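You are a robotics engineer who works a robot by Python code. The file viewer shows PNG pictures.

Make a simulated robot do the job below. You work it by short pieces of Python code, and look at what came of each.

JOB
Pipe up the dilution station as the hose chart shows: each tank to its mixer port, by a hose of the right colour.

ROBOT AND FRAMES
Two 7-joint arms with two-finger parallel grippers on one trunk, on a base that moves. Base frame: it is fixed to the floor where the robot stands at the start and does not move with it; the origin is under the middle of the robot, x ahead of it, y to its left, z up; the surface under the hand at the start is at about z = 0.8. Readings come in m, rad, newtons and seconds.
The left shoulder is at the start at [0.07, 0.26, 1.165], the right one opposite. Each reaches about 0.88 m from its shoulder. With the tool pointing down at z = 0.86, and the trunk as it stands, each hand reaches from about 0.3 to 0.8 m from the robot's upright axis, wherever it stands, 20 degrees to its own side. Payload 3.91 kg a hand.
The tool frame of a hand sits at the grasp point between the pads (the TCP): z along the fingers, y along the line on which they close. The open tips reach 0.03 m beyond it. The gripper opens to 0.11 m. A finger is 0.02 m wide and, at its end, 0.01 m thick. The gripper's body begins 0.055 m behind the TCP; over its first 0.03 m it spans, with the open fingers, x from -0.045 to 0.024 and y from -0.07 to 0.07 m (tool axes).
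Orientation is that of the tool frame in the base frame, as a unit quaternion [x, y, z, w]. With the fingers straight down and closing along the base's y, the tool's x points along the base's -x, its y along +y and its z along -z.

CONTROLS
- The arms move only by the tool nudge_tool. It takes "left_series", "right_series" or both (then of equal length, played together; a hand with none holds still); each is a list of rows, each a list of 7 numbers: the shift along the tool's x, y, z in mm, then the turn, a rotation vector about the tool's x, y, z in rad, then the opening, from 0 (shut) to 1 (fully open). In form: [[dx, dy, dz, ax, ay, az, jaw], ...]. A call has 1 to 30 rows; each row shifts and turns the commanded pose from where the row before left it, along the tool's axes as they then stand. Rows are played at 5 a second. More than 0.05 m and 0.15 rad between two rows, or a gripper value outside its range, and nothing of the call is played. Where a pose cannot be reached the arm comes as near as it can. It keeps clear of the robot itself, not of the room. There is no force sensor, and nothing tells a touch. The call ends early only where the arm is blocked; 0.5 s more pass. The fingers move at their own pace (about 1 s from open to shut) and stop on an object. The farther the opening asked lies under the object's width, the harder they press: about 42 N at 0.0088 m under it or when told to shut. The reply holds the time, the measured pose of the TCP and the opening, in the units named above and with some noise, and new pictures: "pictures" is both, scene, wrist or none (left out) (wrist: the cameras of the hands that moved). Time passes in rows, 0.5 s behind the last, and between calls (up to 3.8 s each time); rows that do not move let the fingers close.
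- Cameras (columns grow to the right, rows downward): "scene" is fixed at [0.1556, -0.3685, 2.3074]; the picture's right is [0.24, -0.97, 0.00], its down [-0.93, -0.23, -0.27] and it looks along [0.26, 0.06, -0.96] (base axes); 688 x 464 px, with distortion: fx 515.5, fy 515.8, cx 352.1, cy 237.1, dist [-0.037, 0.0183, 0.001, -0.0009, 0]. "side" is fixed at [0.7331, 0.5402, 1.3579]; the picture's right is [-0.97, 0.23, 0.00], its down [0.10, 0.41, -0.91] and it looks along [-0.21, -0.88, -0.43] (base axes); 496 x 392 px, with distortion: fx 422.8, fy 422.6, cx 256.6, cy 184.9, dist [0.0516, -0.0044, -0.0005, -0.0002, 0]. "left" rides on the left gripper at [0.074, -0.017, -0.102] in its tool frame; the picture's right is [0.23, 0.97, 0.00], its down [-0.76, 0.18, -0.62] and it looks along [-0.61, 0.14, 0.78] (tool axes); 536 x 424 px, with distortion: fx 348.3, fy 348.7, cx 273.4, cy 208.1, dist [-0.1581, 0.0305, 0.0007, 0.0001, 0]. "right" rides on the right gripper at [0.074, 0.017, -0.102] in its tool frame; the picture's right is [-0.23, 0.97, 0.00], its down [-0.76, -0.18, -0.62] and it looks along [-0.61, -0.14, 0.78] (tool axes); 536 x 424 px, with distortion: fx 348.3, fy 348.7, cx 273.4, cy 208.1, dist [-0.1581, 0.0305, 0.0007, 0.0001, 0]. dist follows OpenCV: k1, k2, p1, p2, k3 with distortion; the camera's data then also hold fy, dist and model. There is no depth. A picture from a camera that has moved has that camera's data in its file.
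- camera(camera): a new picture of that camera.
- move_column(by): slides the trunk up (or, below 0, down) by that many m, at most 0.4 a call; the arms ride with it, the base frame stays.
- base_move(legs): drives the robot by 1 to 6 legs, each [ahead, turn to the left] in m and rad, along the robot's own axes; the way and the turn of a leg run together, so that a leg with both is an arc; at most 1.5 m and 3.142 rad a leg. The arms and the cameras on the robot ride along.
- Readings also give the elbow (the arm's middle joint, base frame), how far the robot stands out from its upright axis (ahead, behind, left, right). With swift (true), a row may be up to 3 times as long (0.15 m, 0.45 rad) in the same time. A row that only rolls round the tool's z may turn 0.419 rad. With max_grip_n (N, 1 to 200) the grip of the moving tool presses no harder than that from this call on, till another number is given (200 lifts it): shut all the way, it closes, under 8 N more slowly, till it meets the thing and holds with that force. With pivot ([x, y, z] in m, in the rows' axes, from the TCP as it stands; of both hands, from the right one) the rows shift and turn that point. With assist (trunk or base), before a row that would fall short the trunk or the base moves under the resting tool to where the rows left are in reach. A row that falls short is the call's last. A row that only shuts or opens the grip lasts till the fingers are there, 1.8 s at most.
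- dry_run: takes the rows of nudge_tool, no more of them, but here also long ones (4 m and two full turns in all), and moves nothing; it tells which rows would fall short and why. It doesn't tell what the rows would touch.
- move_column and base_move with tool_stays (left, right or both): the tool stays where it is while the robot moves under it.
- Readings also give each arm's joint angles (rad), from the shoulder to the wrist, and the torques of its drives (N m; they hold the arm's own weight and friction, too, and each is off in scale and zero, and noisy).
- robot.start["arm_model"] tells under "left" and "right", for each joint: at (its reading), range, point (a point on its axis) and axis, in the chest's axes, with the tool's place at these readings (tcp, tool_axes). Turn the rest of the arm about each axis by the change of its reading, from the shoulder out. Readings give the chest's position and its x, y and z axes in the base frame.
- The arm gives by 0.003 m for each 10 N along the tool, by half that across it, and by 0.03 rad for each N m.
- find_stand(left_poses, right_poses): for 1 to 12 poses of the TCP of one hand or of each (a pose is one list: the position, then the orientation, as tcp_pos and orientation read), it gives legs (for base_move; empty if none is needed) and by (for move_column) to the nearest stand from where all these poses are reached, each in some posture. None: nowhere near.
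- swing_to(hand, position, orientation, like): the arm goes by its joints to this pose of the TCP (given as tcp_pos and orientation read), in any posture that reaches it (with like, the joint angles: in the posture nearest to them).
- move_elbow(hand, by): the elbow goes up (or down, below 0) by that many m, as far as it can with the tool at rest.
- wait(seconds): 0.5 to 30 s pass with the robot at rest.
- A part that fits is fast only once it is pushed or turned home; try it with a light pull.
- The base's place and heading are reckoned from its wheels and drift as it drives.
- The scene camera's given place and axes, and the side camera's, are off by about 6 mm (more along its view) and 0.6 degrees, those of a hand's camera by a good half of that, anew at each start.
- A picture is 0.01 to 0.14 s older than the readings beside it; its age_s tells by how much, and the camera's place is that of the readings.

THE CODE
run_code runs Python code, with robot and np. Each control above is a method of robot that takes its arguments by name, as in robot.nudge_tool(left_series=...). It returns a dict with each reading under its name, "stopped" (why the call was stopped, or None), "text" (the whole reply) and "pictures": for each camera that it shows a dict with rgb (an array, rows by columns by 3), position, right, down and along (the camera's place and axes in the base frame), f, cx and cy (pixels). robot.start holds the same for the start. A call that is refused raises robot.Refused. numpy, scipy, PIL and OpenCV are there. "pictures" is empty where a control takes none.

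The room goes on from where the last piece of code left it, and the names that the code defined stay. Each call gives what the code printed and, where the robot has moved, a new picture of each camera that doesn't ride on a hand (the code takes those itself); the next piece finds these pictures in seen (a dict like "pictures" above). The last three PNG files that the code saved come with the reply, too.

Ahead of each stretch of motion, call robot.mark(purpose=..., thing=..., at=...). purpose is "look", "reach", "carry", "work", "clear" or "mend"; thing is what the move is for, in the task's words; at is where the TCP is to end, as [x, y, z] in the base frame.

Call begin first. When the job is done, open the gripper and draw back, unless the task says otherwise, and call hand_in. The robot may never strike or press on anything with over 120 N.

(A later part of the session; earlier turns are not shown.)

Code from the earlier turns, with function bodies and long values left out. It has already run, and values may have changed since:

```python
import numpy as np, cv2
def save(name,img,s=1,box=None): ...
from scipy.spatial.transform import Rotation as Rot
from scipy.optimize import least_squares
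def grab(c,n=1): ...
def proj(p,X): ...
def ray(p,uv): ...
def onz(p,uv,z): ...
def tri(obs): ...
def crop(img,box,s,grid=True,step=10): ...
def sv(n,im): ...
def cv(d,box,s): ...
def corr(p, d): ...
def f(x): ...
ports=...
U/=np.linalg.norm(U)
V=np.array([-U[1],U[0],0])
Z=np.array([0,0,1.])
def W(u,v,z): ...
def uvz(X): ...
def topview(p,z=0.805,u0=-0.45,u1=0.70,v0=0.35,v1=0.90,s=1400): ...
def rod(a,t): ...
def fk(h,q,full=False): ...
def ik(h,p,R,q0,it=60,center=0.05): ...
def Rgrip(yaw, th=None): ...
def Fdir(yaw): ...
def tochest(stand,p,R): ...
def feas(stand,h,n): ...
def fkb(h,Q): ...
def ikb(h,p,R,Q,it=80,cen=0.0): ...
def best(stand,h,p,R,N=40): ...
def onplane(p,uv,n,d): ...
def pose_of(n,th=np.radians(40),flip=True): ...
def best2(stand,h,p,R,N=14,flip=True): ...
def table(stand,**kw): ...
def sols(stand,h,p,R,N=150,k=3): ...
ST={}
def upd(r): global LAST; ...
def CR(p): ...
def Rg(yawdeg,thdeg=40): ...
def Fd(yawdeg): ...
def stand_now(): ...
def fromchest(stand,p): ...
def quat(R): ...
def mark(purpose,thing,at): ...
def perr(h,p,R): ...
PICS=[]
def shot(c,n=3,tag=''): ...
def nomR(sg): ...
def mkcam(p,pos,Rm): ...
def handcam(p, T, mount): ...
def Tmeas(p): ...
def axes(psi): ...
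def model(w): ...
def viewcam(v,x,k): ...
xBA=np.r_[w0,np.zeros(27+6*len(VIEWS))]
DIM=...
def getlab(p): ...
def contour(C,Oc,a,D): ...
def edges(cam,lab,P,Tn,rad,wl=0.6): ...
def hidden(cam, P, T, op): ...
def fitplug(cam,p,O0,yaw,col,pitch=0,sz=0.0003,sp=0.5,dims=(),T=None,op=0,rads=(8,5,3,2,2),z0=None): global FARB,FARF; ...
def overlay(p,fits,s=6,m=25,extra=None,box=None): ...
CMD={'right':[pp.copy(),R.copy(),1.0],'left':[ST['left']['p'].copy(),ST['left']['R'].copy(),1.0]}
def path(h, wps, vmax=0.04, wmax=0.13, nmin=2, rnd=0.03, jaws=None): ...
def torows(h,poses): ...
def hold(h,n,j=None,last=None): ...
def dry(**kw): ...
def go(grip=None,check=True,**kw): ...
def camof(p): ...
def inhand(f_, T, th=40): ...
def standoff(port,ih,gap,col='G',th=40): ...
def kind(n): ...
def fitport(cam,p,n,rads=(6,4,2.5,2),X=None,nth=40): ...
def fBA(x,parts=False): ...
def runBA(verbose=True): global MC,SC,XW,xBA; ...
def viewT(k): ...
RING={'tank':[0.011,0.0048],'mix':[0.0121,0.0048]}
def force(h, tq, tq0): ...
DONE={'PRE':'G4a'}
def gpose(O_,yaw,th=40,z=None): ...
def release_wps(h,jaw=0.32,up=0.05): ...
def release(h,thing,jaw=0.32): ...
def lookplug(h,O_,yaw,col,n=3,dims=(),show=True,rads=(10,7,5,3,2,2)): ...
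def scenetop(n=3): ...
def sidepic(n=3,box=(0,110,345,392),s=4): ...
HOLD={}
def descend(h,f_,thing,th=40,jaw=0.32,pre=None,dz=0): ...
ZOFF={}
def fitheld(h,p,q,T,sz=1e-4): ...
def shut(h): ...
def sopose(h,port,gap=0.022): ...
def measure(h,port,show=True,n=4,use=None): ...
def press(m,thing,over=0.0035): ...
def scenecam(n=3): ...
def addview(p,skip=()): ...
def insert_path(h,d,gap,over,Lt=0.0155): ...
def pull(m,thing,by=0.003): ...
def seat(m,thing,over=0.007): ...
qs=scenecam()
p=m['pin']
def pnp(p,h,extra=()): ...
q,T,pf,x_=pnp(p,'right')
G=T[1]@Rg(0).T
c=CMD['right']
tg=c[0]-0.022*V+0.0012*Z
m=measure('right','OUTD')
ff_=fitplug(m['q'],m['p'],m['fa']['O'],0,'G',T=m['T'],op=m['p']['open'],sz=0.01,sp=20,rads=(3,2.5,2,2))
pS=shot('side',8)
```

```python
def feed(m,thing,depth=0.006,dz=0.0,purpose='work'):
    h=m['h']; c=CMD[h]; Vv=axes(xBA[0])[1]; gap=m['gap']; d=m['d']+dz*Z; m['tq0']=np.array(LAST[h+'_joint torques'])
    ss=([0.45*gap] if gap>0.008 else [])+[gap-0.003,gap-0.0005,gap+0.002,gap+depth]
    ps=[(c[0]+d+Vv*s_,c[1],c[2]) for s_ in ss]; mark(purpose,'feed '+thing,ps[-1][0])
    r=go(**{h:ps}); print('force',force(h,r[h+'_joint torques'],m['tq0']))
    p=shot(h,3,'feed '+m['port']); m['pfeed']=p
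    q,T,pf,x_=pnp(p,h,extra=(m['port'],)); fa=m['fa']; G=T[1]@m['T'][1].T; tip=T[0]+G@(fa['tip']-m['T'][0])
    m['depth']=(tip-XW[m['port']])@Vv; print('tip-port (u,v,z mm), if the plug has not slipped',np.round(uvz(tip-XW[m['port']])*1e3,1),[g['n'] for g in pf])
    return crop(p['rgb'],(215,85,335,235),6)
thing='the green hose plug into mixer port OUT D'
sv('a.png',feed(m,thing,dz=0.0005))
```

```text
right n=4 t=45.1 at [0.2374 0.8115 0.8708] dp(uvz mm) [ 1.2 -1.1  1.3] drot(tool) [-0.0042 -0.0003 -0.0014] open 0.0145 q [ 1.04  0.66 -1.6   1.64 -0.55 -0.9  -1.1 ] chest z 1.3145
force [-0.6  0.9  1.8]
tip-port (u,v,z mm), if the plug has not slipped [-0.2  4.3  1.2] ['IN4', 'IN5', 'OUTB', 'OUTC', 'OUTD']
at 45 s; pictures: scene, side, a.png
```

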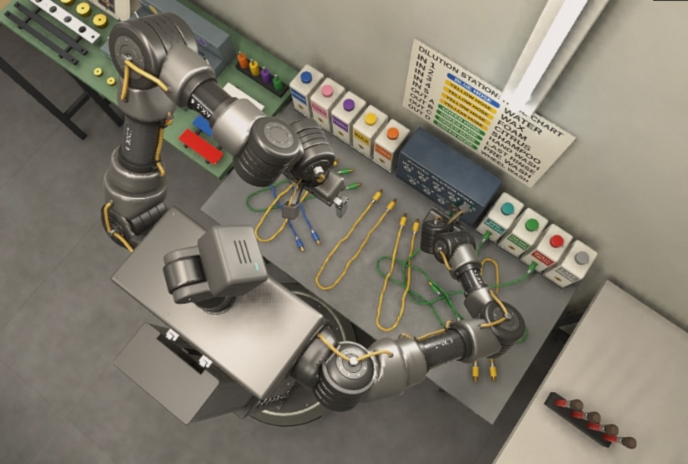

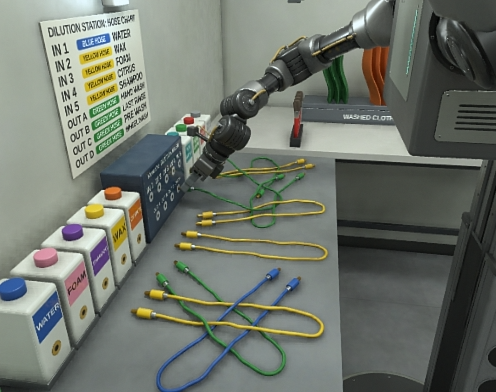

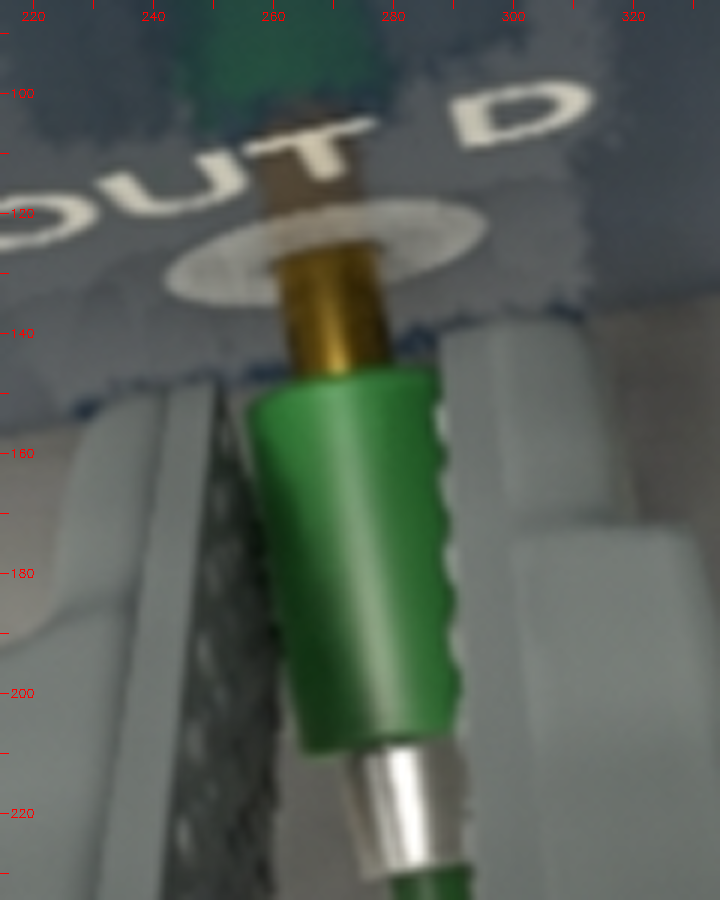

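```python
c=CMD['right']; a_=c[0]+0.0072*V+0.0008*Z
mark('work','push the green hose plug further into OUT D',a_)
r=go(right=[(c[0]+0.004*V+0.0005*Z,c[1],0),(a_,c[1],0)]); print(force('right',r['right_joint torques'],m['tq0']))
p=shot('right',3); im1=crop(p['rgb'],(215,85,335,235),6)
b_=a_-0.0055*V
mark('mend','shift the grip back on the slipped green hose plug',b_)
r=go(right=[(a_,c[1],0.2),(a_-0.003*V,c[1],0.2),(b_,c[1],0.2)])
p=shot('right',3); im2=crop(p['rgb'],(215,85,335,235),6)
sv('a.png',np.hstack([im1,im2]))
```

```text
right n=2 t=46.0 at [0.2366 0.8165 0.8694] dp(uvz mm) [ 0.4 -3.2 -0.9] drot(tool) [-0.002 -0.003 -0.003] open 0.0145 q [ 1.05  0.65 -1.6   1.62 -0.56 -0.89 -1.1 ] chest z 1.315
[-1.8  6.2  1.1]
right n=3 t=47.4 at [0.2371 0.8148 0.8695] dp(uvz mm) [ 0.9  0.5 -0.8] drot(tool) [ 0.0008  0.0028 -0.0016] open 0.0226 q [ 1.04  0.66 -1.6   1.64 -0.54 -0.9  -1.11] chest z 1.3138
at 47 s; pictures: scene, side, a.png
```

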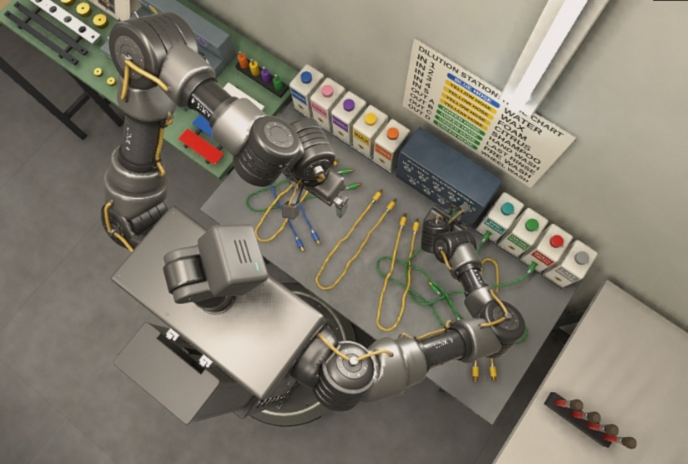

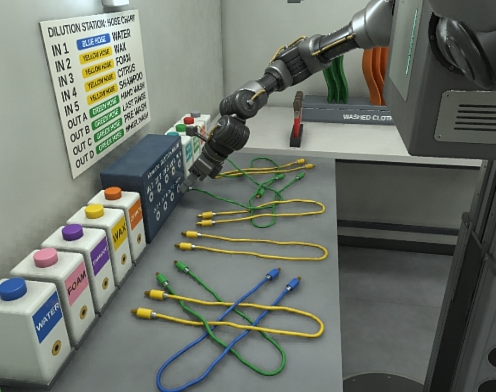

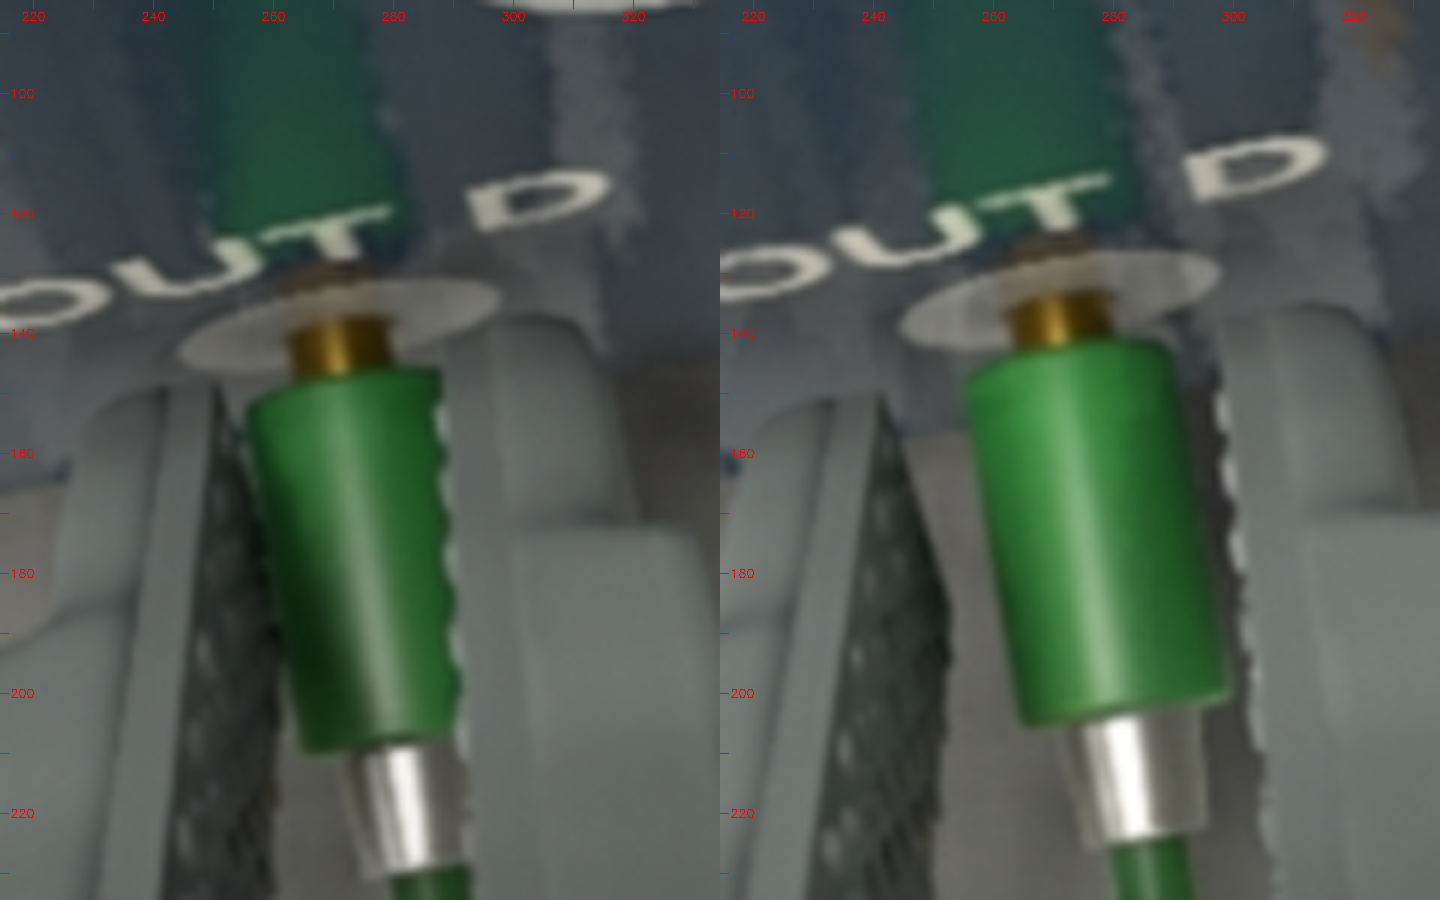

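```python
q,T,pf,x_=pnp(p,'right',extra=('OUTD',))
ff_=fitplug(q,p,XW['OUTD']-0.018*V,0,'G',T=T,op=p['open'],sz=0.01,sp=20,rads=(5,3,2,2)); print(inhand(ff_,T),ff_['rms'],uvz(ff_['tip']-XW['OUTD'])*1e3,uvz(ff_['O']-XW['OUTD'])*1e3)
ih=inhand(ff_,T)[0]/1e3; left_=-(ff_['O']-XW['OUTD'])@V-0.01265; print('left to go',left_)
c=CMD['right']; b_=c[0]-(0.0168-ih[0])*V-ih[1]*U
r=go(right=[(b_,c[1],0.2),(b_,c[1],0.0),(b_,c[1],0.0)],grip=40)
tq0=np.array(r['right_joint torques']); over=0.007
tg=b_+(left_+over)*V
mark('work','press the green hose plug home in OUT D',tg)
r=go(right=[(b_+0.005*V,c[1],0),(b_+(left_+0.6*over)*V,c[1],0),(tg,c[1],0)]); print(force('right',r['right_joint torques'],tq0))
m['tq1']=r['right_joint torques']; m['over']=over; m['pin']=shot('right',3)
a=crop(m['pin']['rgb'],(215,95,335,235),6); b=pull(m,'the green hose plug in OUT D',by=0.0045); sv('a.png',np.hstack([a,b]))
```

```text
(array([ 13.8988,  -0.1243, -24.2451]), np.float64(0.9957838271297705), np.float64(-7.227992665891802)) 0.1843314249114158 [-0.9041  9.8941 -3.3532] [ -0.397  -18.0061   0.1256]
left to go 0.005356088103415065
right n=3 t=48.4 at [0.2368 0.8124 0.8704] dp(uvz mm) [0.5 1.  0.1] drot(tool) [ 0.0008  0.0028 -0.0016] open 0.0144 q [ 1.04  0.66 -1.6   1.65 -0.54 -0.91 -1.1 ] chest z 1.3138
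right n=3 t=49.3 at [0.2372 0.8178 0.8711] dp(uvz mm) [ 0.9 -6.   0.8] drot(tool) [-0.0005 -0.0053 -0.0025] open 0.0144 q [ 1.05  0.65 -1.59  1.62 -0.56 -0.88 -1.1 ] chest z 1.3142
[-0.2 10.4 -1. ]
right n=2 t=50.2 at [0.2368 0.8164 0.8704] dp(uvz mm) [0.5 4.2 0.1] drot(tool) [0.0011 0.0089 0.001 ] open 0.0144 q [ 1.04  0.66 -1.6   1.64 -0.52 -0.9  -1.12] chest z 1.3143
force change [  0.  -18.    1.6] tcp moved [-0.4 -1.4 -0.7]
at 50 s; pictures: scene, side, a.png
```

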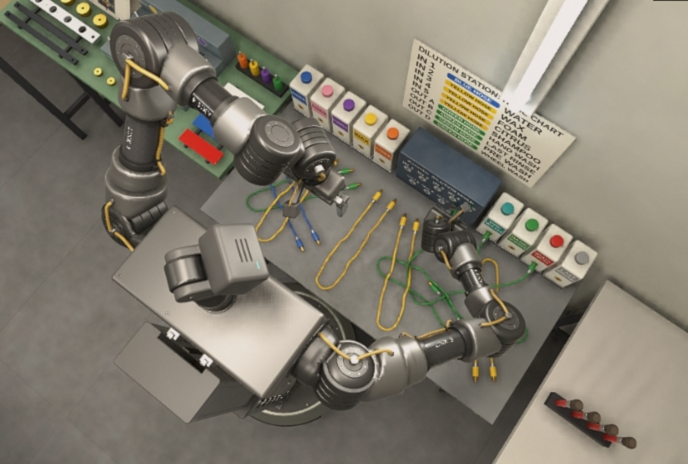

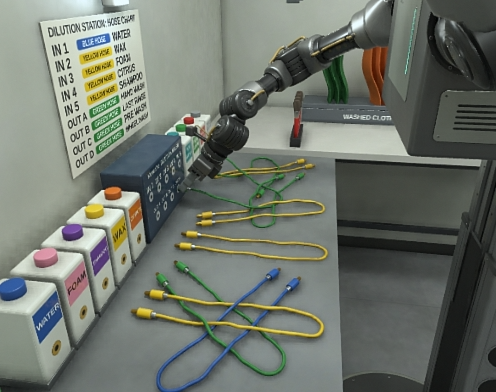

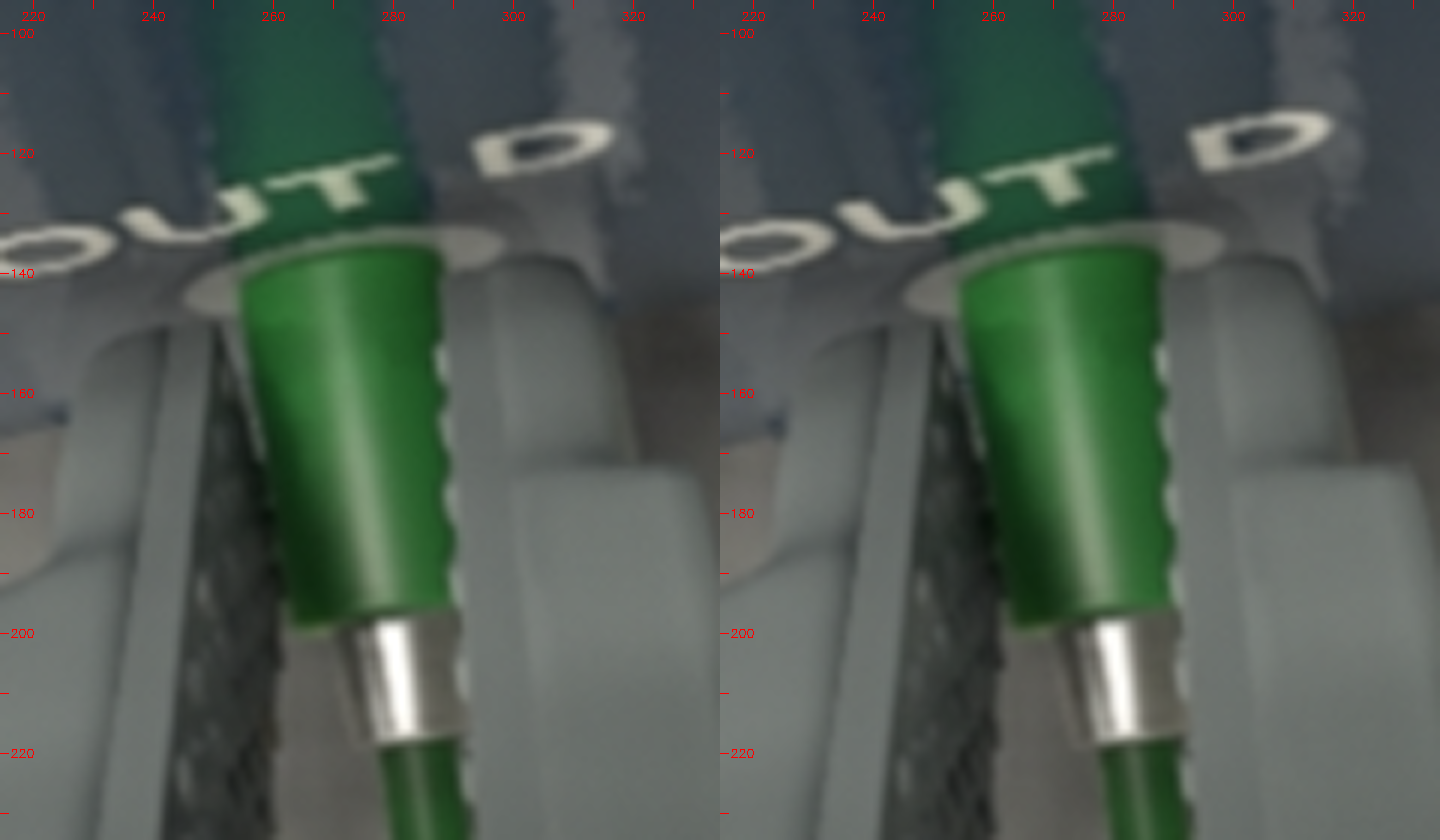

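```python
DONE['OUTD']='G2a'
def release(h,thing,jaw=0.32,fw=0.003):
    c=CMD[h]; mark('clear',thing,c[0]+0.05*Z-0.025*V)
    return go(**{h:[(c[0]+fw*V,c[1],jaw),(c[0]+fw*V,c[1],jaw)]})
release('right','green hose plug in OUT D',fw=0.0045)
O_=W(0.317,0.626,0.809); g,Rr=gpose(O_,78)
thing='green hose plug (for mixer port OUT C)'
mark('reach',thing,g)
ps=path('right',release_wps('right',up=0.045)+[(g+0.075*Z,Rr,0.28)],vmax=0.04)
r=go(right=ps)
f_=lookplug('right',O_,78,'G')
sv('b.png',sidepic(4,(170,140,330,250),9))
```

```text
right n=2 t=51.0 at [0.2366 0.8159 0.8702] dp(uvz mm) [ 0.4 -0.8 -0.1] drot(tool) [-0.0007 -0.0018  0.0062] open 0.0356 q [ 1.04  0.65 -1.59  1.63 -0.55 -0.89 -1.1 ] chest z 1.3138
right n=14 t=54.2 at [0.3346 0.6248 0.9048] dp(uvz mm) [ 1.5  2.2 -1.4] drot(tool) [-0.0046  0.0013 -0.0027] open 0.0307 q [ 1.1   1.22 -1.73  1.86 -0.54  0.2  -2.4 ] chest z 1.3158
plug [0.316  0.6263 0.8077] yaw 77.6 pitch -0.2 rms 0.18 used 43 T-cmd [ 1.2  2.  -1.6]
at 54 s; pictures: scene, side, a.png, b.png
```

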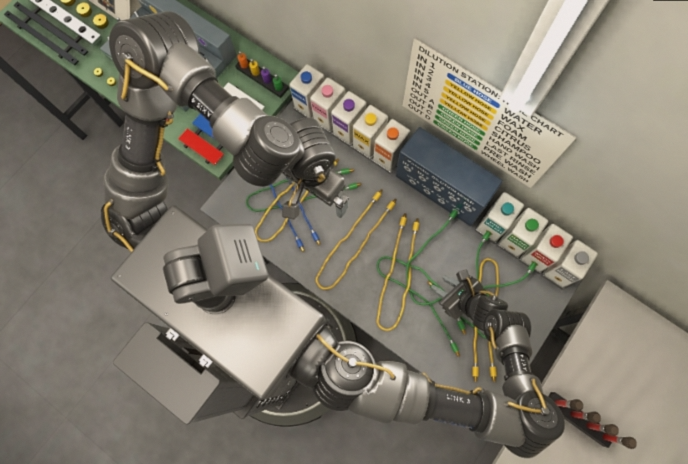

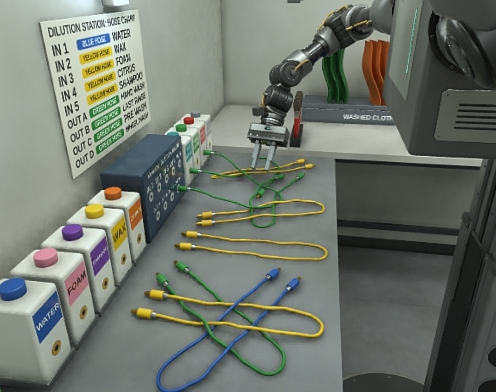

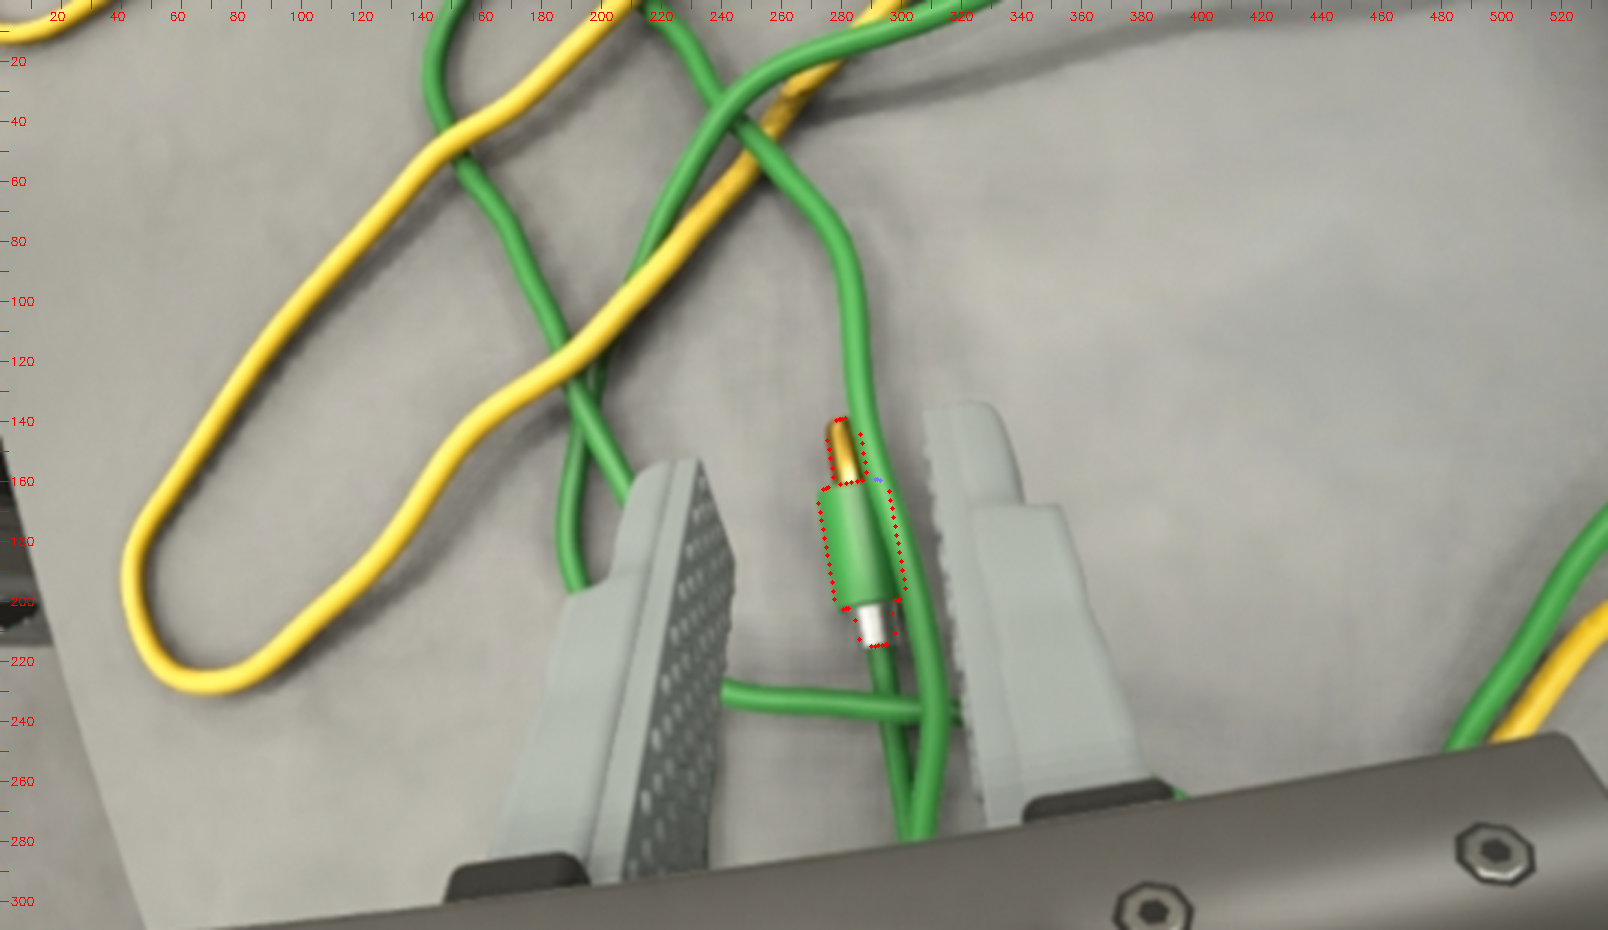

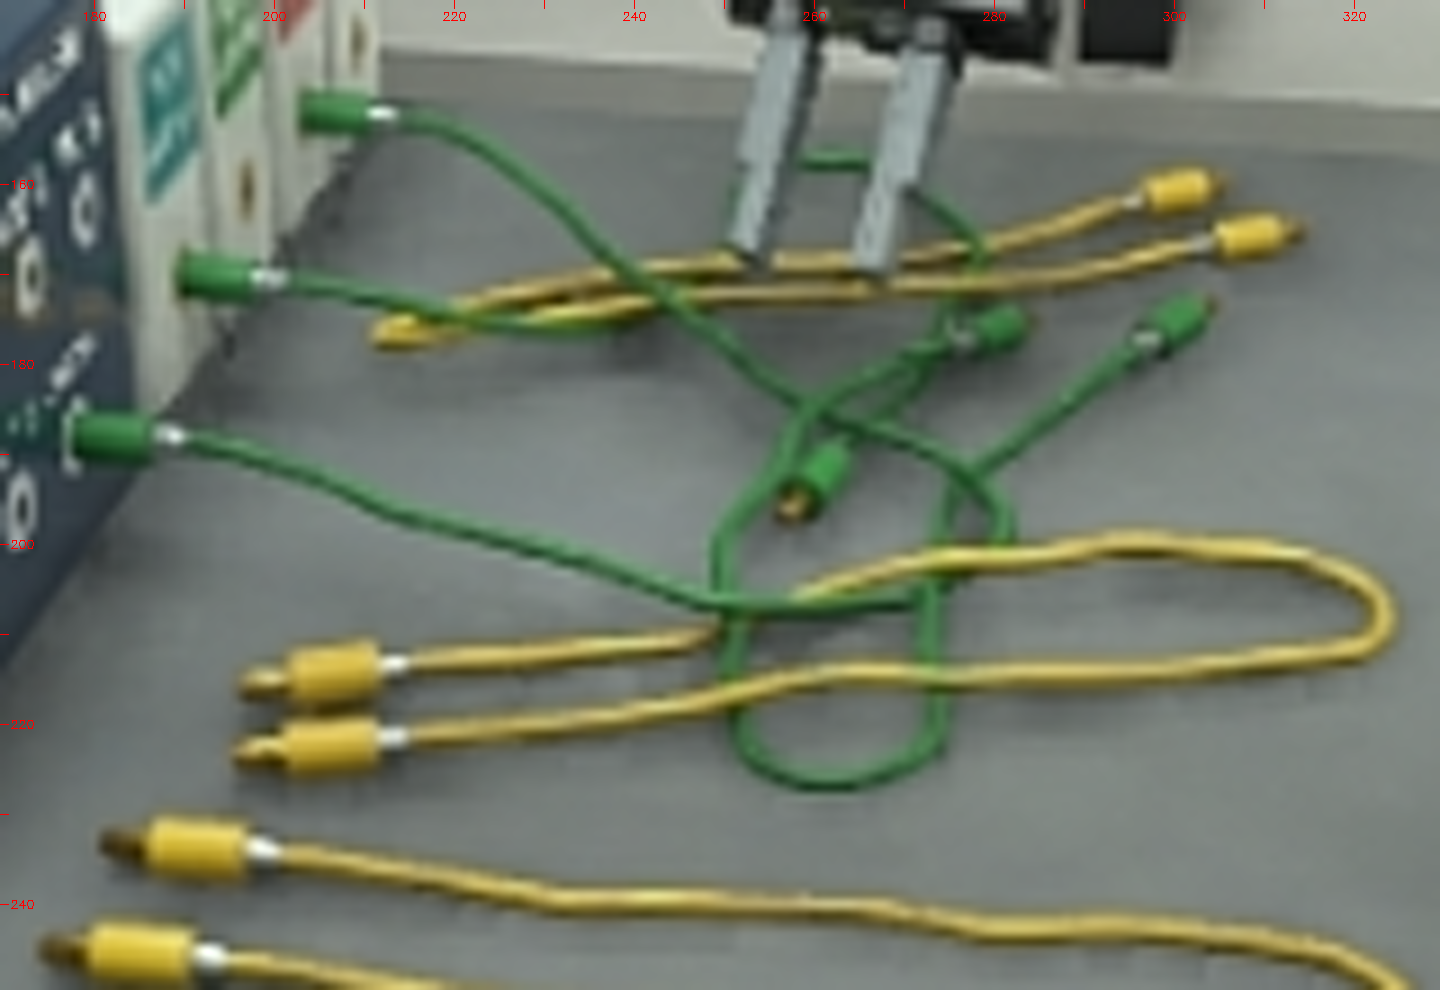

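```python
qs=scenecam()
fS=fitplug(qs,qs,W(0.166,0.749,0.81),18,'Y',rads=(3,2,2)); print(uvz(fS['O']),fS['yaw'])
fS2=fitplug(qs,qs,W(0.126,0.741,0.81),18,'Y',rads=(3,2,2)); print(uvz(fS2['O']),fS2['yaw'])
g,Rr=gpose(fS['O'],fS['yaw'])
thing='yellow hose plug (for mixer port IN 4)'
mark('reach',thing,g)
ps=path('right',[(g+0.07*Z,Rr,0.28)],vmax=0.04)
r=go(right=ps)
f_=lookplug('right',fS['O'],fS['yaw'],'Y',dims=('rs','Ls','Lt','Lf')); print({k:round(v*1e3,2) for k,v in f_['D'].items()})
```

```text
[0.1664 0.7464 0.81  ] 23.188820320707684
[0.1262 0.7365 0.81  ] 18.807969714404425
right n=9 t=56.5 at [0.1737 0.7298 0.9009] dp(uvz mm) [ 0.7 -1.4 -0.3] drot(tool) [0.     0.0023 0.0002] open 0.0307 q [ 1.03  0.74 -1.63  1.96 -0.5  -0.88 -1.36] chest z 1.3156
plug [0.1674 0.7468 0.81  ] yaw 23.8 pitch -0.0 rms 0.07 used 61 T-cmd [ 1.2 -1.4 -1.2]
{'rs': np.float64(7.79), 'Ls': np.float64(25.35), 'rt': 3.7, 'Lt': np.float64(15.09), 'rf': 4.6, 'Lf': np.float64(9.29)}
at 57 s; pictures: scene, side, a.png
```

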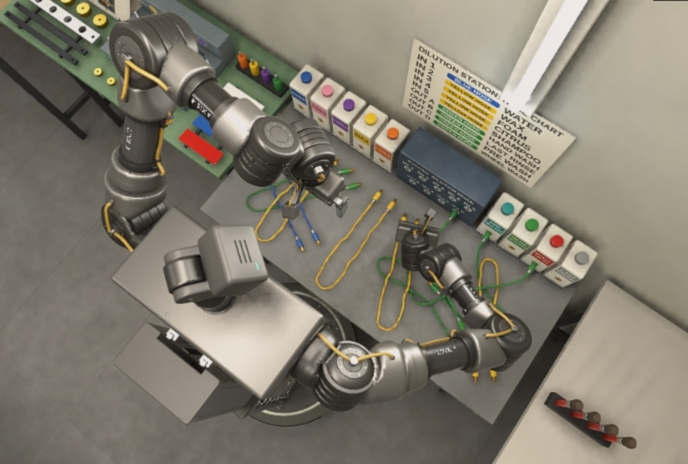

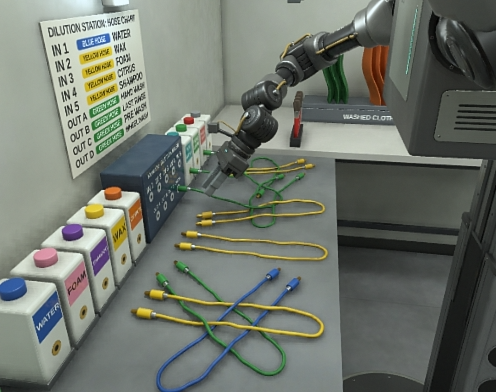

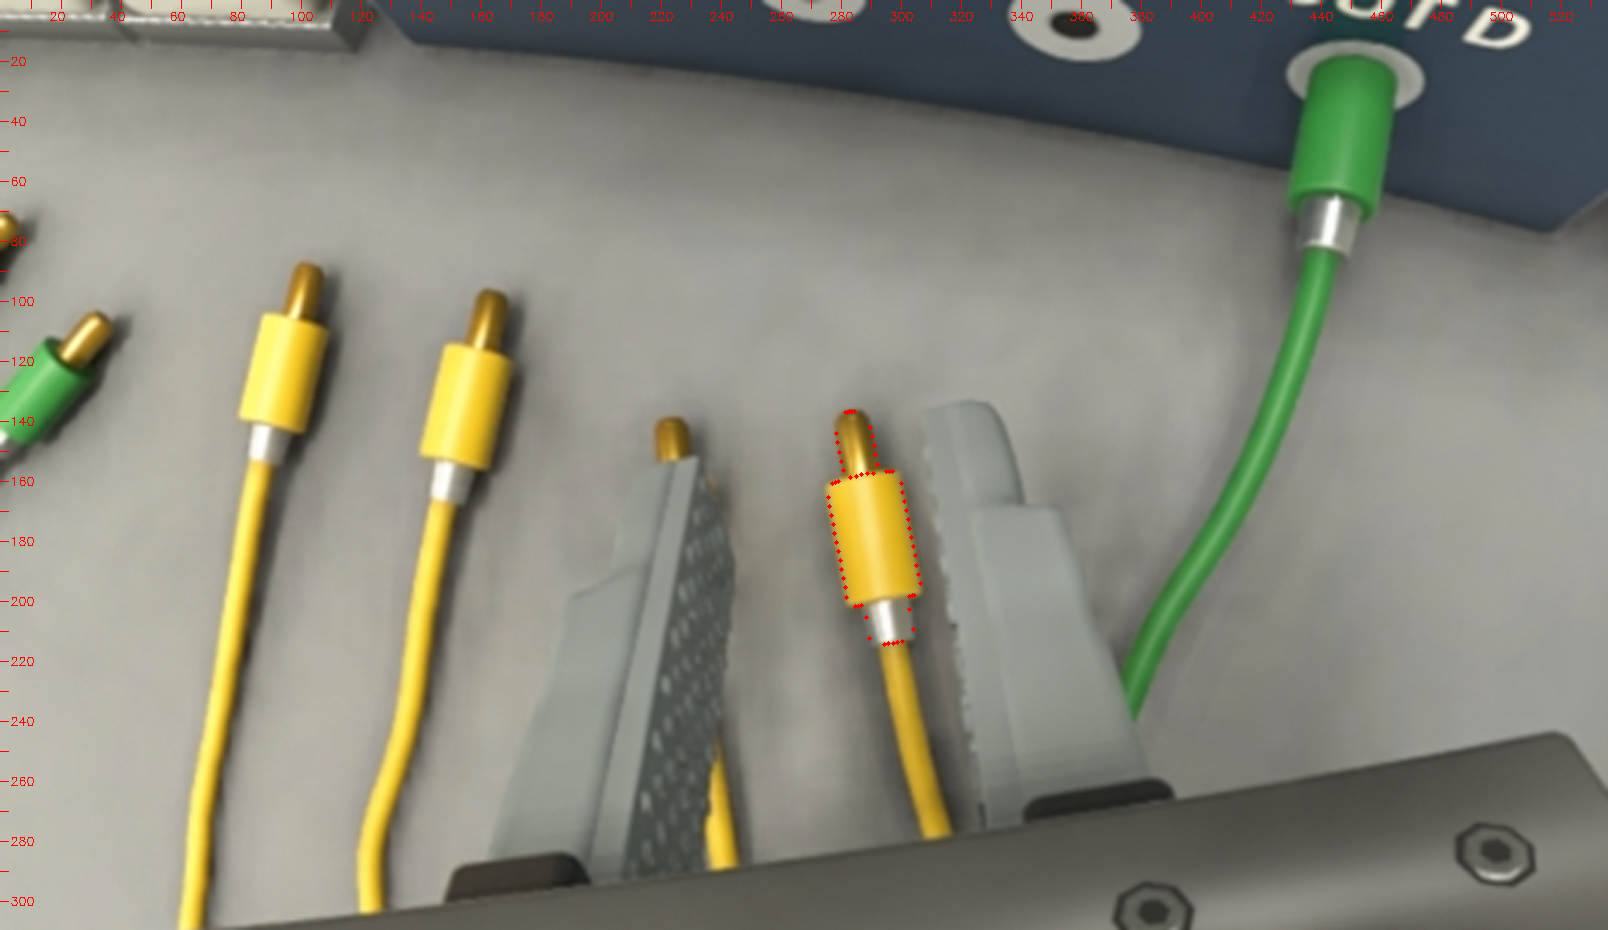

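```python
DIM['Y']=dict(DIM['G']); DIM['B']=dict(DIM['G'])
print([(q_['idx'],q_['tag']) for q_ in PICS if q_['name']=='right'])
sav=dict(DONE); DONE.clear()
for q_ in PICS:
    t_=q_['tag'].split()
    if q_['name']=='right' and t_ and t_[0] in('in','pull','firm','feed','standoff'):
        q,T,pf,x_=pnp(q_,'right',extra=(t_[1],)); G=T[1]@Rg(0).T; o=(XW[t_[1]]-T[0])@G
        s_='%d %s port in hand: fwd %.1f left %.1f up %.1f'%(q_['idx'],q_['tag'],o@V*1e3,-o@U*1e3,o[2]*1e3)
        if t_[0]=='standoff':
            fr=fitplug(q,q_,T[0]+G@((0.0165 if o@V>0.05 else 0.012)*V-0.0215*Z),0,'G',T=T,op=q_['open'],sz=0.01,sp=0.3,rads=(5,3,2,2)); s_+=' | size-based %s'%np.round(inhand(fr,T)[0],1)
        print(s_,[g['n'] for g in pf],np.round(uvz(x_[:3]),1))
DONE.update(sav)
```

```text
[(0, 'pre G4a'), (2, 'at G4a open'), (4, 'G4a closed'), (5, 'standoff PRE'), (7, 'in PRE'), (9, 'pull PRE'), (10, 'pull PRE'), (11, 'look'), (12, 'straddle'), (13, 'shut'), (14, 'standoff WHEEL'), (15, 'in WHEEL'), (16, 'pull WHEEL'), (17, 'firm WHEEL'), (18, 'pull WHEEL'), (19, 'look'), (20, 'straddle'), (21, 'shut'), (22, 'standoff OUTD'), (23, 'in OUTD'), (25, 'standoff OUTD'), (27, 'feed OUTD'), (28, ''), (29, ''), (30, ''), (31, 'pull OUTD'), (32, 'look'), (33, 'look')]
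5 standoff PRE port in hand: fwd 66.3 left 1.7 up -19.6 | size-based [ 16.7   0.1 -19.5] ['OUTD', 'PRE', 'HAND'] [ 0.3  0.7 -0. ]
7 in PRE port in hand: fwd 29.6 left 0.1 up -20.8 ['OUTD', 'PRE', 'HAND'] [-0.6 -0.6  0.2]
9 pull PRE port in hand: fwd 29.5 left 0.0 up -20.8 ['OUTD', 'PRE', 'HAND'] [-0.3 -0.8 -0.4]
10 pull PRE port in hand: fwd 29.6 left -0.1 up -20.9 ['OUTD', 'PRE', 'HAND'] [-0.1 -0.5  0.4]
14 standoff WHEEL port in hand: fwd 66.1 left 1.6 up -20.3 | size-based [ 16.4   0.  -21.1] ['HAND', 'WHEEL', 'LAST'] [ 0.2 -0.5 -0.5]
15 in WHEEL port in hand: fwd 30.1 left -0.3 up -22.9 ['HAND', 'WHEEL', 'LAST'] [-0.7 -0.9  0.6]
16 pull WHEEL port in hand: fwd 30.0 left -0.3 up -22.8 ['HAND', 'WHEEL', 'LAST'] [-0.3  0.   0.4]
17 firm WHEEL port in hand: fwd 29.4 left -0.3 up -22.8 ['HAND', 'WHEEL', 'LAST'] [-0.3 -0.6  0.1]
18 pull WHEEL port in hand: fwd 29.4 left -0.3 up -22.7 ['HAND', 'WHEEL', 'LAST'] [-0.2 -0.1 -0.1]
22 standoff OUTD port in hand: fwd 56.9 left 0.5 up -21.9 | size-based [ 16.4   0.1 -21.9] ['IN4', 'OUTB', 'OUTC', 'OUTD'] [0.1 0.1 0.4]
23 in OUTD port in hand: fwd 38.9 left -0.4 up -21.3 ['IN4', 'IN5', 'OUTB', 'OUTC', 'OUTD'] [-0.9  0.7  0.1]
25 standoff OUTD port in hand: fwd 44.9 left 0.6 up -22.5 | size-based [ 11.8  -0.5 -22.6] ['IN4', 'IN5', 'OUTB', 'OUTC', 'OUTD'] [ 0.1 -0.3 -0.3]
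27 feed OUTD port in hand: fwd 35.5 left -0.2 up -24.1 ['IN4', 'IN5', 'OUTB', 'OUTC', 'OUTD'] [-0.2  0.3 -0.3]
31 pull OUTD port in hand: fwd 29.5 left -0.5 up -24.6 ['IN4', 'IN5', 'OUTB', 'OUTC', 'OUTD'] [-0.7  0.9  0. ]
at 57 s; pictures: none, as the robot has not moved
```

```python
for k in 'GYB': DIM[k]={a:b*1.0095 for a,b in DIM[k].items()}
ZT=0.8002; FW=0.0168; UP0={'right':-0.023,'left':-0.023}
def descend(h,f_,thing,th=40,jaw=0.3,pre=None,dz=0):
    g,Rr=gpose(f_['O'],f_['yaw'],th); d=f_['T'][0]-CMD[h][0]; g[:2]-=d[:2]; g[2]+=dz-ZOFF.get(h,0)
    mark('reach',thing,g)
    go(**{h:path(h,(pre or [])+[(g,Rr,jaw)],vmax=0.02)})
    p=shot(h,3,'straddle'); q,T=camof(p); col=f_['col']
    f2=fitplug(q,p,T[0]+FW*Fd(f_['yaw'])+(UP0[h]-dz)*Z,f_['yaw'],col,T=T,op=p['open'],sz=0.01); f2['p']=p; f2['T']=T
    ih=inhand(f2,T,th); print('straddle: size-based',np.round(ih[0],1),np.round(ih[1:],1),'rms %.2f'%f2['rms'],'| table-based up %.1f'%((ZT+DIM[col]['rs']-T[0][2])*1e3))
    HOLD[h]=dict(col=col,th=th,up=0.5*(ih[0][2]/1e3+UP0[h]-dz),ih=ih[0]/1e3)
    assert abs(HOLD[h]['ih'][1])<0.004 and abs(HOLD[h]['ih'][0]-FW)<0.0022, 'plug not where it should be'
    return f2
def home(m,thing,over=0.007):
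    h=m['h']; c=CMD[h]; Vv=axes(xBA[0])[1]; rest=0.0156-m['aim']
    ps=[(c[0]+Vv*s_,c[1],c[2]) for s_ in (0.55*rest,rest+0.3*over,rest+over)]
    mark('work','press home '+thing,ps[-1][0]); r=go(**{h:ps}); print('push force',force(h,r[h+'_joint torques'],m['tq0']))
    m['tq1']=r[h+'_joint torques']; m['pin']=shot(h,3,'in '+m['port']); m['over']=over
    return crop(m['pin']['rgb'],(215,95,335,235),5) if h=='right' else crop(m['pin']['rgb'],(215,95,335,235),5)
def porthand(p,h,port,th=40):
    q,T,pf,x_=pnp(p,h,extra=(port,)); G=T[1]@Rg(0,th).T; o=(XW[port]-T[0])@G; return np.round(np.array([o@V,-o@U,o[2]])*1e3,1),[g['n'] for g in pf]
def seat(m,thing,dz=0):
    h=m['h']; m['aim']=0.007; a=feed(m,thing,m['aim'],dz)
    if m['depth']<0.003: sv('a.png',a); print('NOT IN'); return False
    a=home(m,thing); print('seated: port in hand',porthand(m['pin'],h,m['port'],HOLD[h]['th']),'plug',np.round(inhand(m['fa'],m['T'],HOLD[h]['th'])[0],1))
    b=pull(m,thing,by=0.0035); print('pulled: port in hand',porthand(m['ppull'],h,m['port'],HOLD[h]['th']))
    sv('a.png',np.hstack([crop(x_['rgb'],(215,85,335,235),4) for x_ in (m['pfeed'],m['pin'],m['ppull'])])); return True
f_=lookplug('right',f_['O'],f_['yaw'],'Y',show=False)
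f2=descend('right',f_,thing,jaw=0.27)
f3=shut('right')
tg,Rr=sopose('right','IN4',0.016); c=CMD['right']
mark('carry','yellow hose plug to mixer port IN 4',tg)
ps=path('right',[(c[0]+0.035*Z+0.02*Fd(f_['yaw']),c[1],0),(tg-0.015*V-0.012*Z-0.005*U,Rr,0),(tg,Rr,0)],vmax=0.022,wmax=0.1,rnd=0.02)
go(right=ps)
m=measure('right','IN4')
```

```text
plug [0.1672 0.7469 0.8079] yaw 23.8 pitch -0.8 rms 0.15 used 60 T-cmd [ 1.2 -1.4 -1.2]
right n=6 t=58.1 at [0.1747 0.7329 0.8309] dp(uvz mm) [ 1.9 -0.1 -0.3] drot(tool) [-0.0013  0.0023 -0.0006] open 0.0307 q [ 0.91  0.69 -1.7   1.77 -0.21 -0.79 -1.61] chest z 1.3156
straddle: size-based [ 15.6   1.3 -20.6] [ 0.1 -0.9] rms 0.24 | table-based up -21.9
right n=1 t=58.9 at [0.175  0.7328 0.8307] dp(uvz mm) [ 2.2 -0.2 -0.5] drot(tool) [-0.0013  0.0023 -0.0006] open 0.0145 q [ 0.91  0.69 -1.7   1.77 -0.21 -0.79 -1.61] chest z 1.3156
held [ 16.   -0.4 -21.8] [ 0.8 -0.1] rms 0.20
right n=9 t=61.2 at [0.2132 0.7864 0.9319] dp(uvz mm) [ 1.9 -0.1  0.3] drot(tool) [-0.0001 -0.0034 -0.0024] open 0.0145 q [ 1.06  0.64 -1.41  1.84 -1.   -1.02 -0.79] chest z 1.3155
pose corr [-1.1  0.4 -0.4] [ 0.9 -0.6  0.5] [('IN2', [-0.13, -0.05, 12.15], np.float64(1.0)), ('IN3', [0.06, -0.06, 12.13], np.float64(1.0)), ('IN4', [-0.05, -0.07, 12.18], np.float64(1.0)), ('IN5', [0.02, 0.02, 12.15], np.float64(1.0)), ('OUTA', [0.27, 0.12, 12.12], np.float64(1.0)), ('OUTB', [0.05, 0.1, 12.14], np.float64(1.0)), ('OUTC', [-0.04, 0.09, 12.2], np.float64(1.0))]
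held [ 16.    0.2 -21.8] [-0.7 -0.3] rms 0.12 size-based up -22.5 yaw -0.5
OFFSET du -1.2 dz 1.8 gap 15.8 T-cmd [ 1.2  0.3 -1.5]
at 61 s; pictures: scene, side, a.png
```

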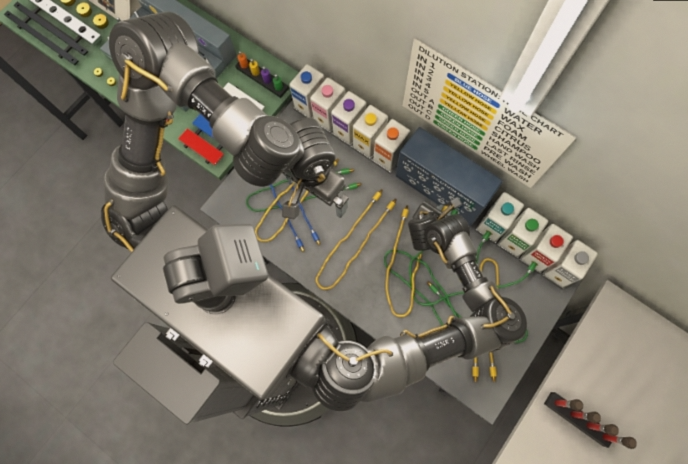

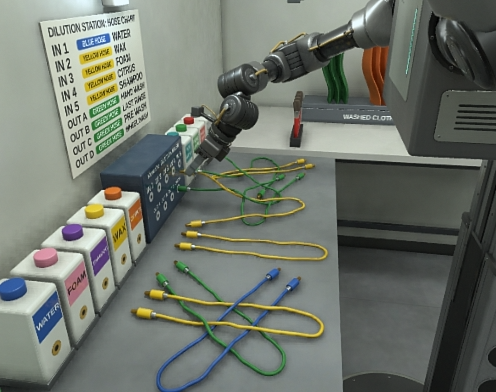

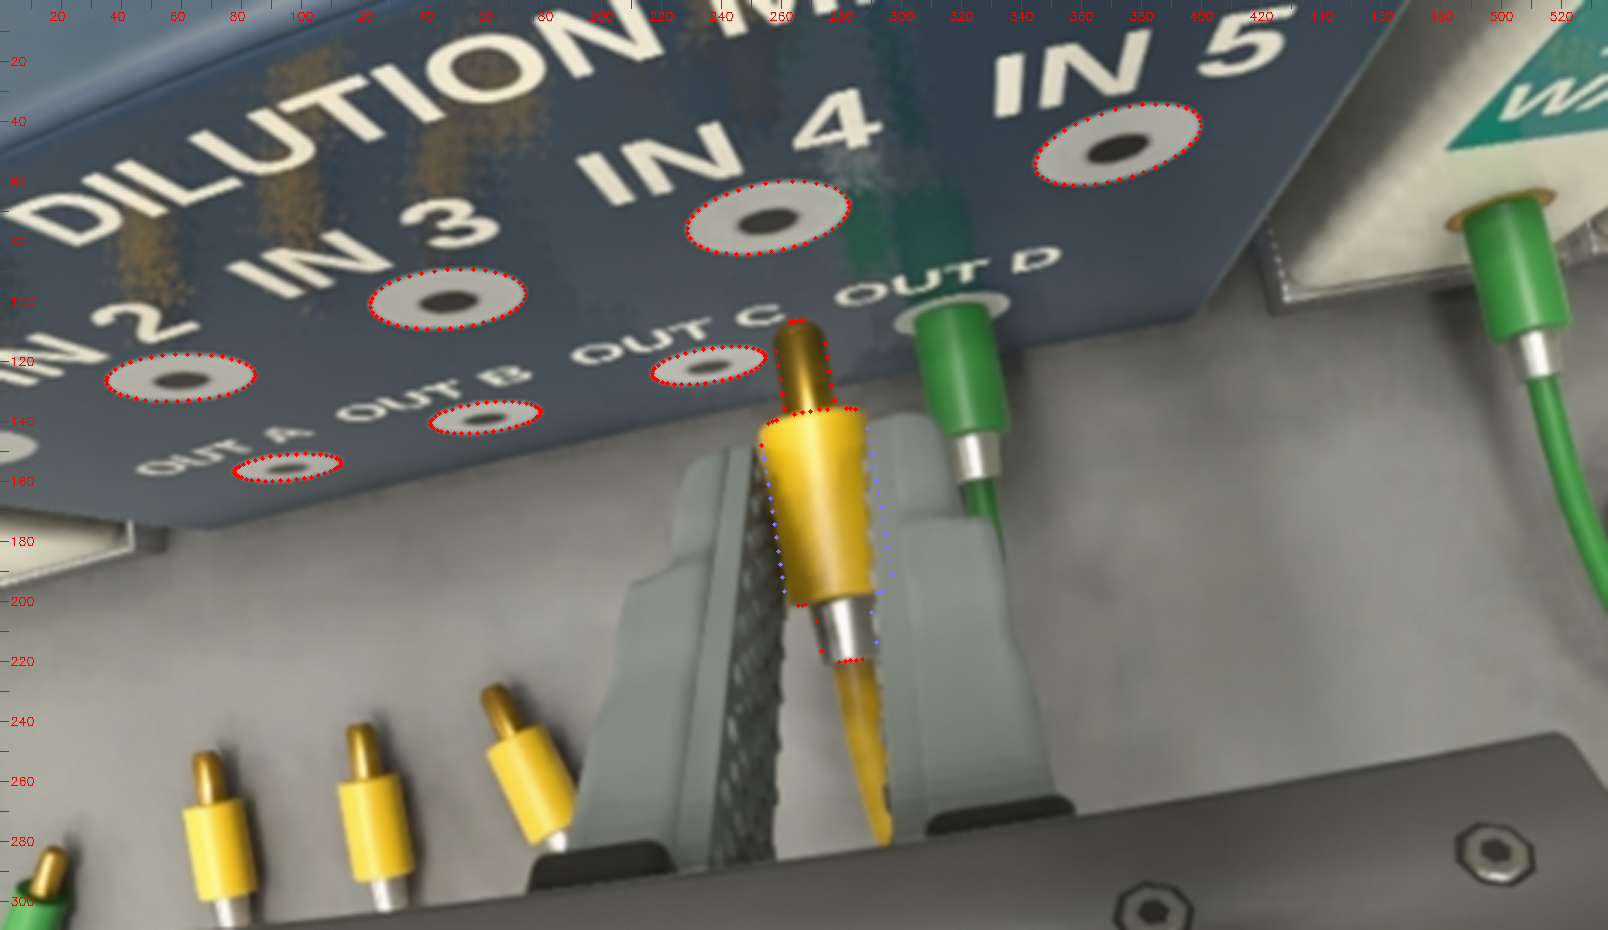

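```python
addview(m['p'])
ok=seat(m,'the yellow hose plug in mixer port IN 4',dz=0.0006)
qs=scenecam(); sv('b.png',topview(qs,z=0.808))
```

```text
added [('IN2', [0.3, -0.6, 12.2]), ('IN3', [0.8, -0.5, 12.2]), ('IN4', [1.0, -0.5, 12.2]), ('IN5', [1.3, -0.4, 12.2]), ('OUTA', [0.7, -0.6, 12.2]), ('OUTB', [0.8, -0.6, 12.2]), ('OUTC', [0.9, -0.6, 12.3])]
right n=5 t=62.9 at [0.211  0.8076 0.9335] dp(uvz mm) [ 0.9 -1.7 -0.5] drot(tool) [ 0.0011 -0.0081 -0.0023] open 0.0145 q [ 1.08  0.62 -1.4   1.76 -0.96 -0.98 -0.85] chest z 1.3155
force [-0.6  4.9  0.8]
tip-port (u,v,z mm), if the plug has not slipped [-0.1  5.2 -0.1] ['IN2', 'IN3', 'IN4', 'IN5', 'OUTA', 'OUTB']
right n=3 t=63.8 at [0.2113 0.8178 0.9326] dp(uvz mm) [ 1.3 -7.1 -1.4] drot(tool) [ 0.0013 -0.0166 -0.0072] open 0.0145 q [ 1.09  0.61 -1.4   1.71 -0.95 -0.94 -0.89] chest z 1.3147
push force [-0.9 12.7  2.4]
seated: port in hand (array([ 28.8,  -0.4, -21.9]), ['IN2', 'IN3', 'IN4', 'IN5', 'OUTB']) plug [ 16.    0.2 -21.8]
right n=2 t=64.6 at [0.2113 0.8176 0.9322] dp(uvz mm) [ 1.3  3.1 -1.8] drot(tool) [ 0.0024 -0.0036 -0.0035] open 0.0145 q [ 1.08  0.62 -1.41  1.73 -0.93 -0.96 -0.89] chest z 1.3147
force change [  0.6 -18.2   2.2] tcp moved [-0.  -0.2 -0.4]
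pulled: port in hand (array([ 28.8,  -0.3, -21.8]), ['IN2', 'IN3', 'IN4', 'IN5', 'OUTB'])
at 65 s; pictures: scene, side, a.png, b.png
```

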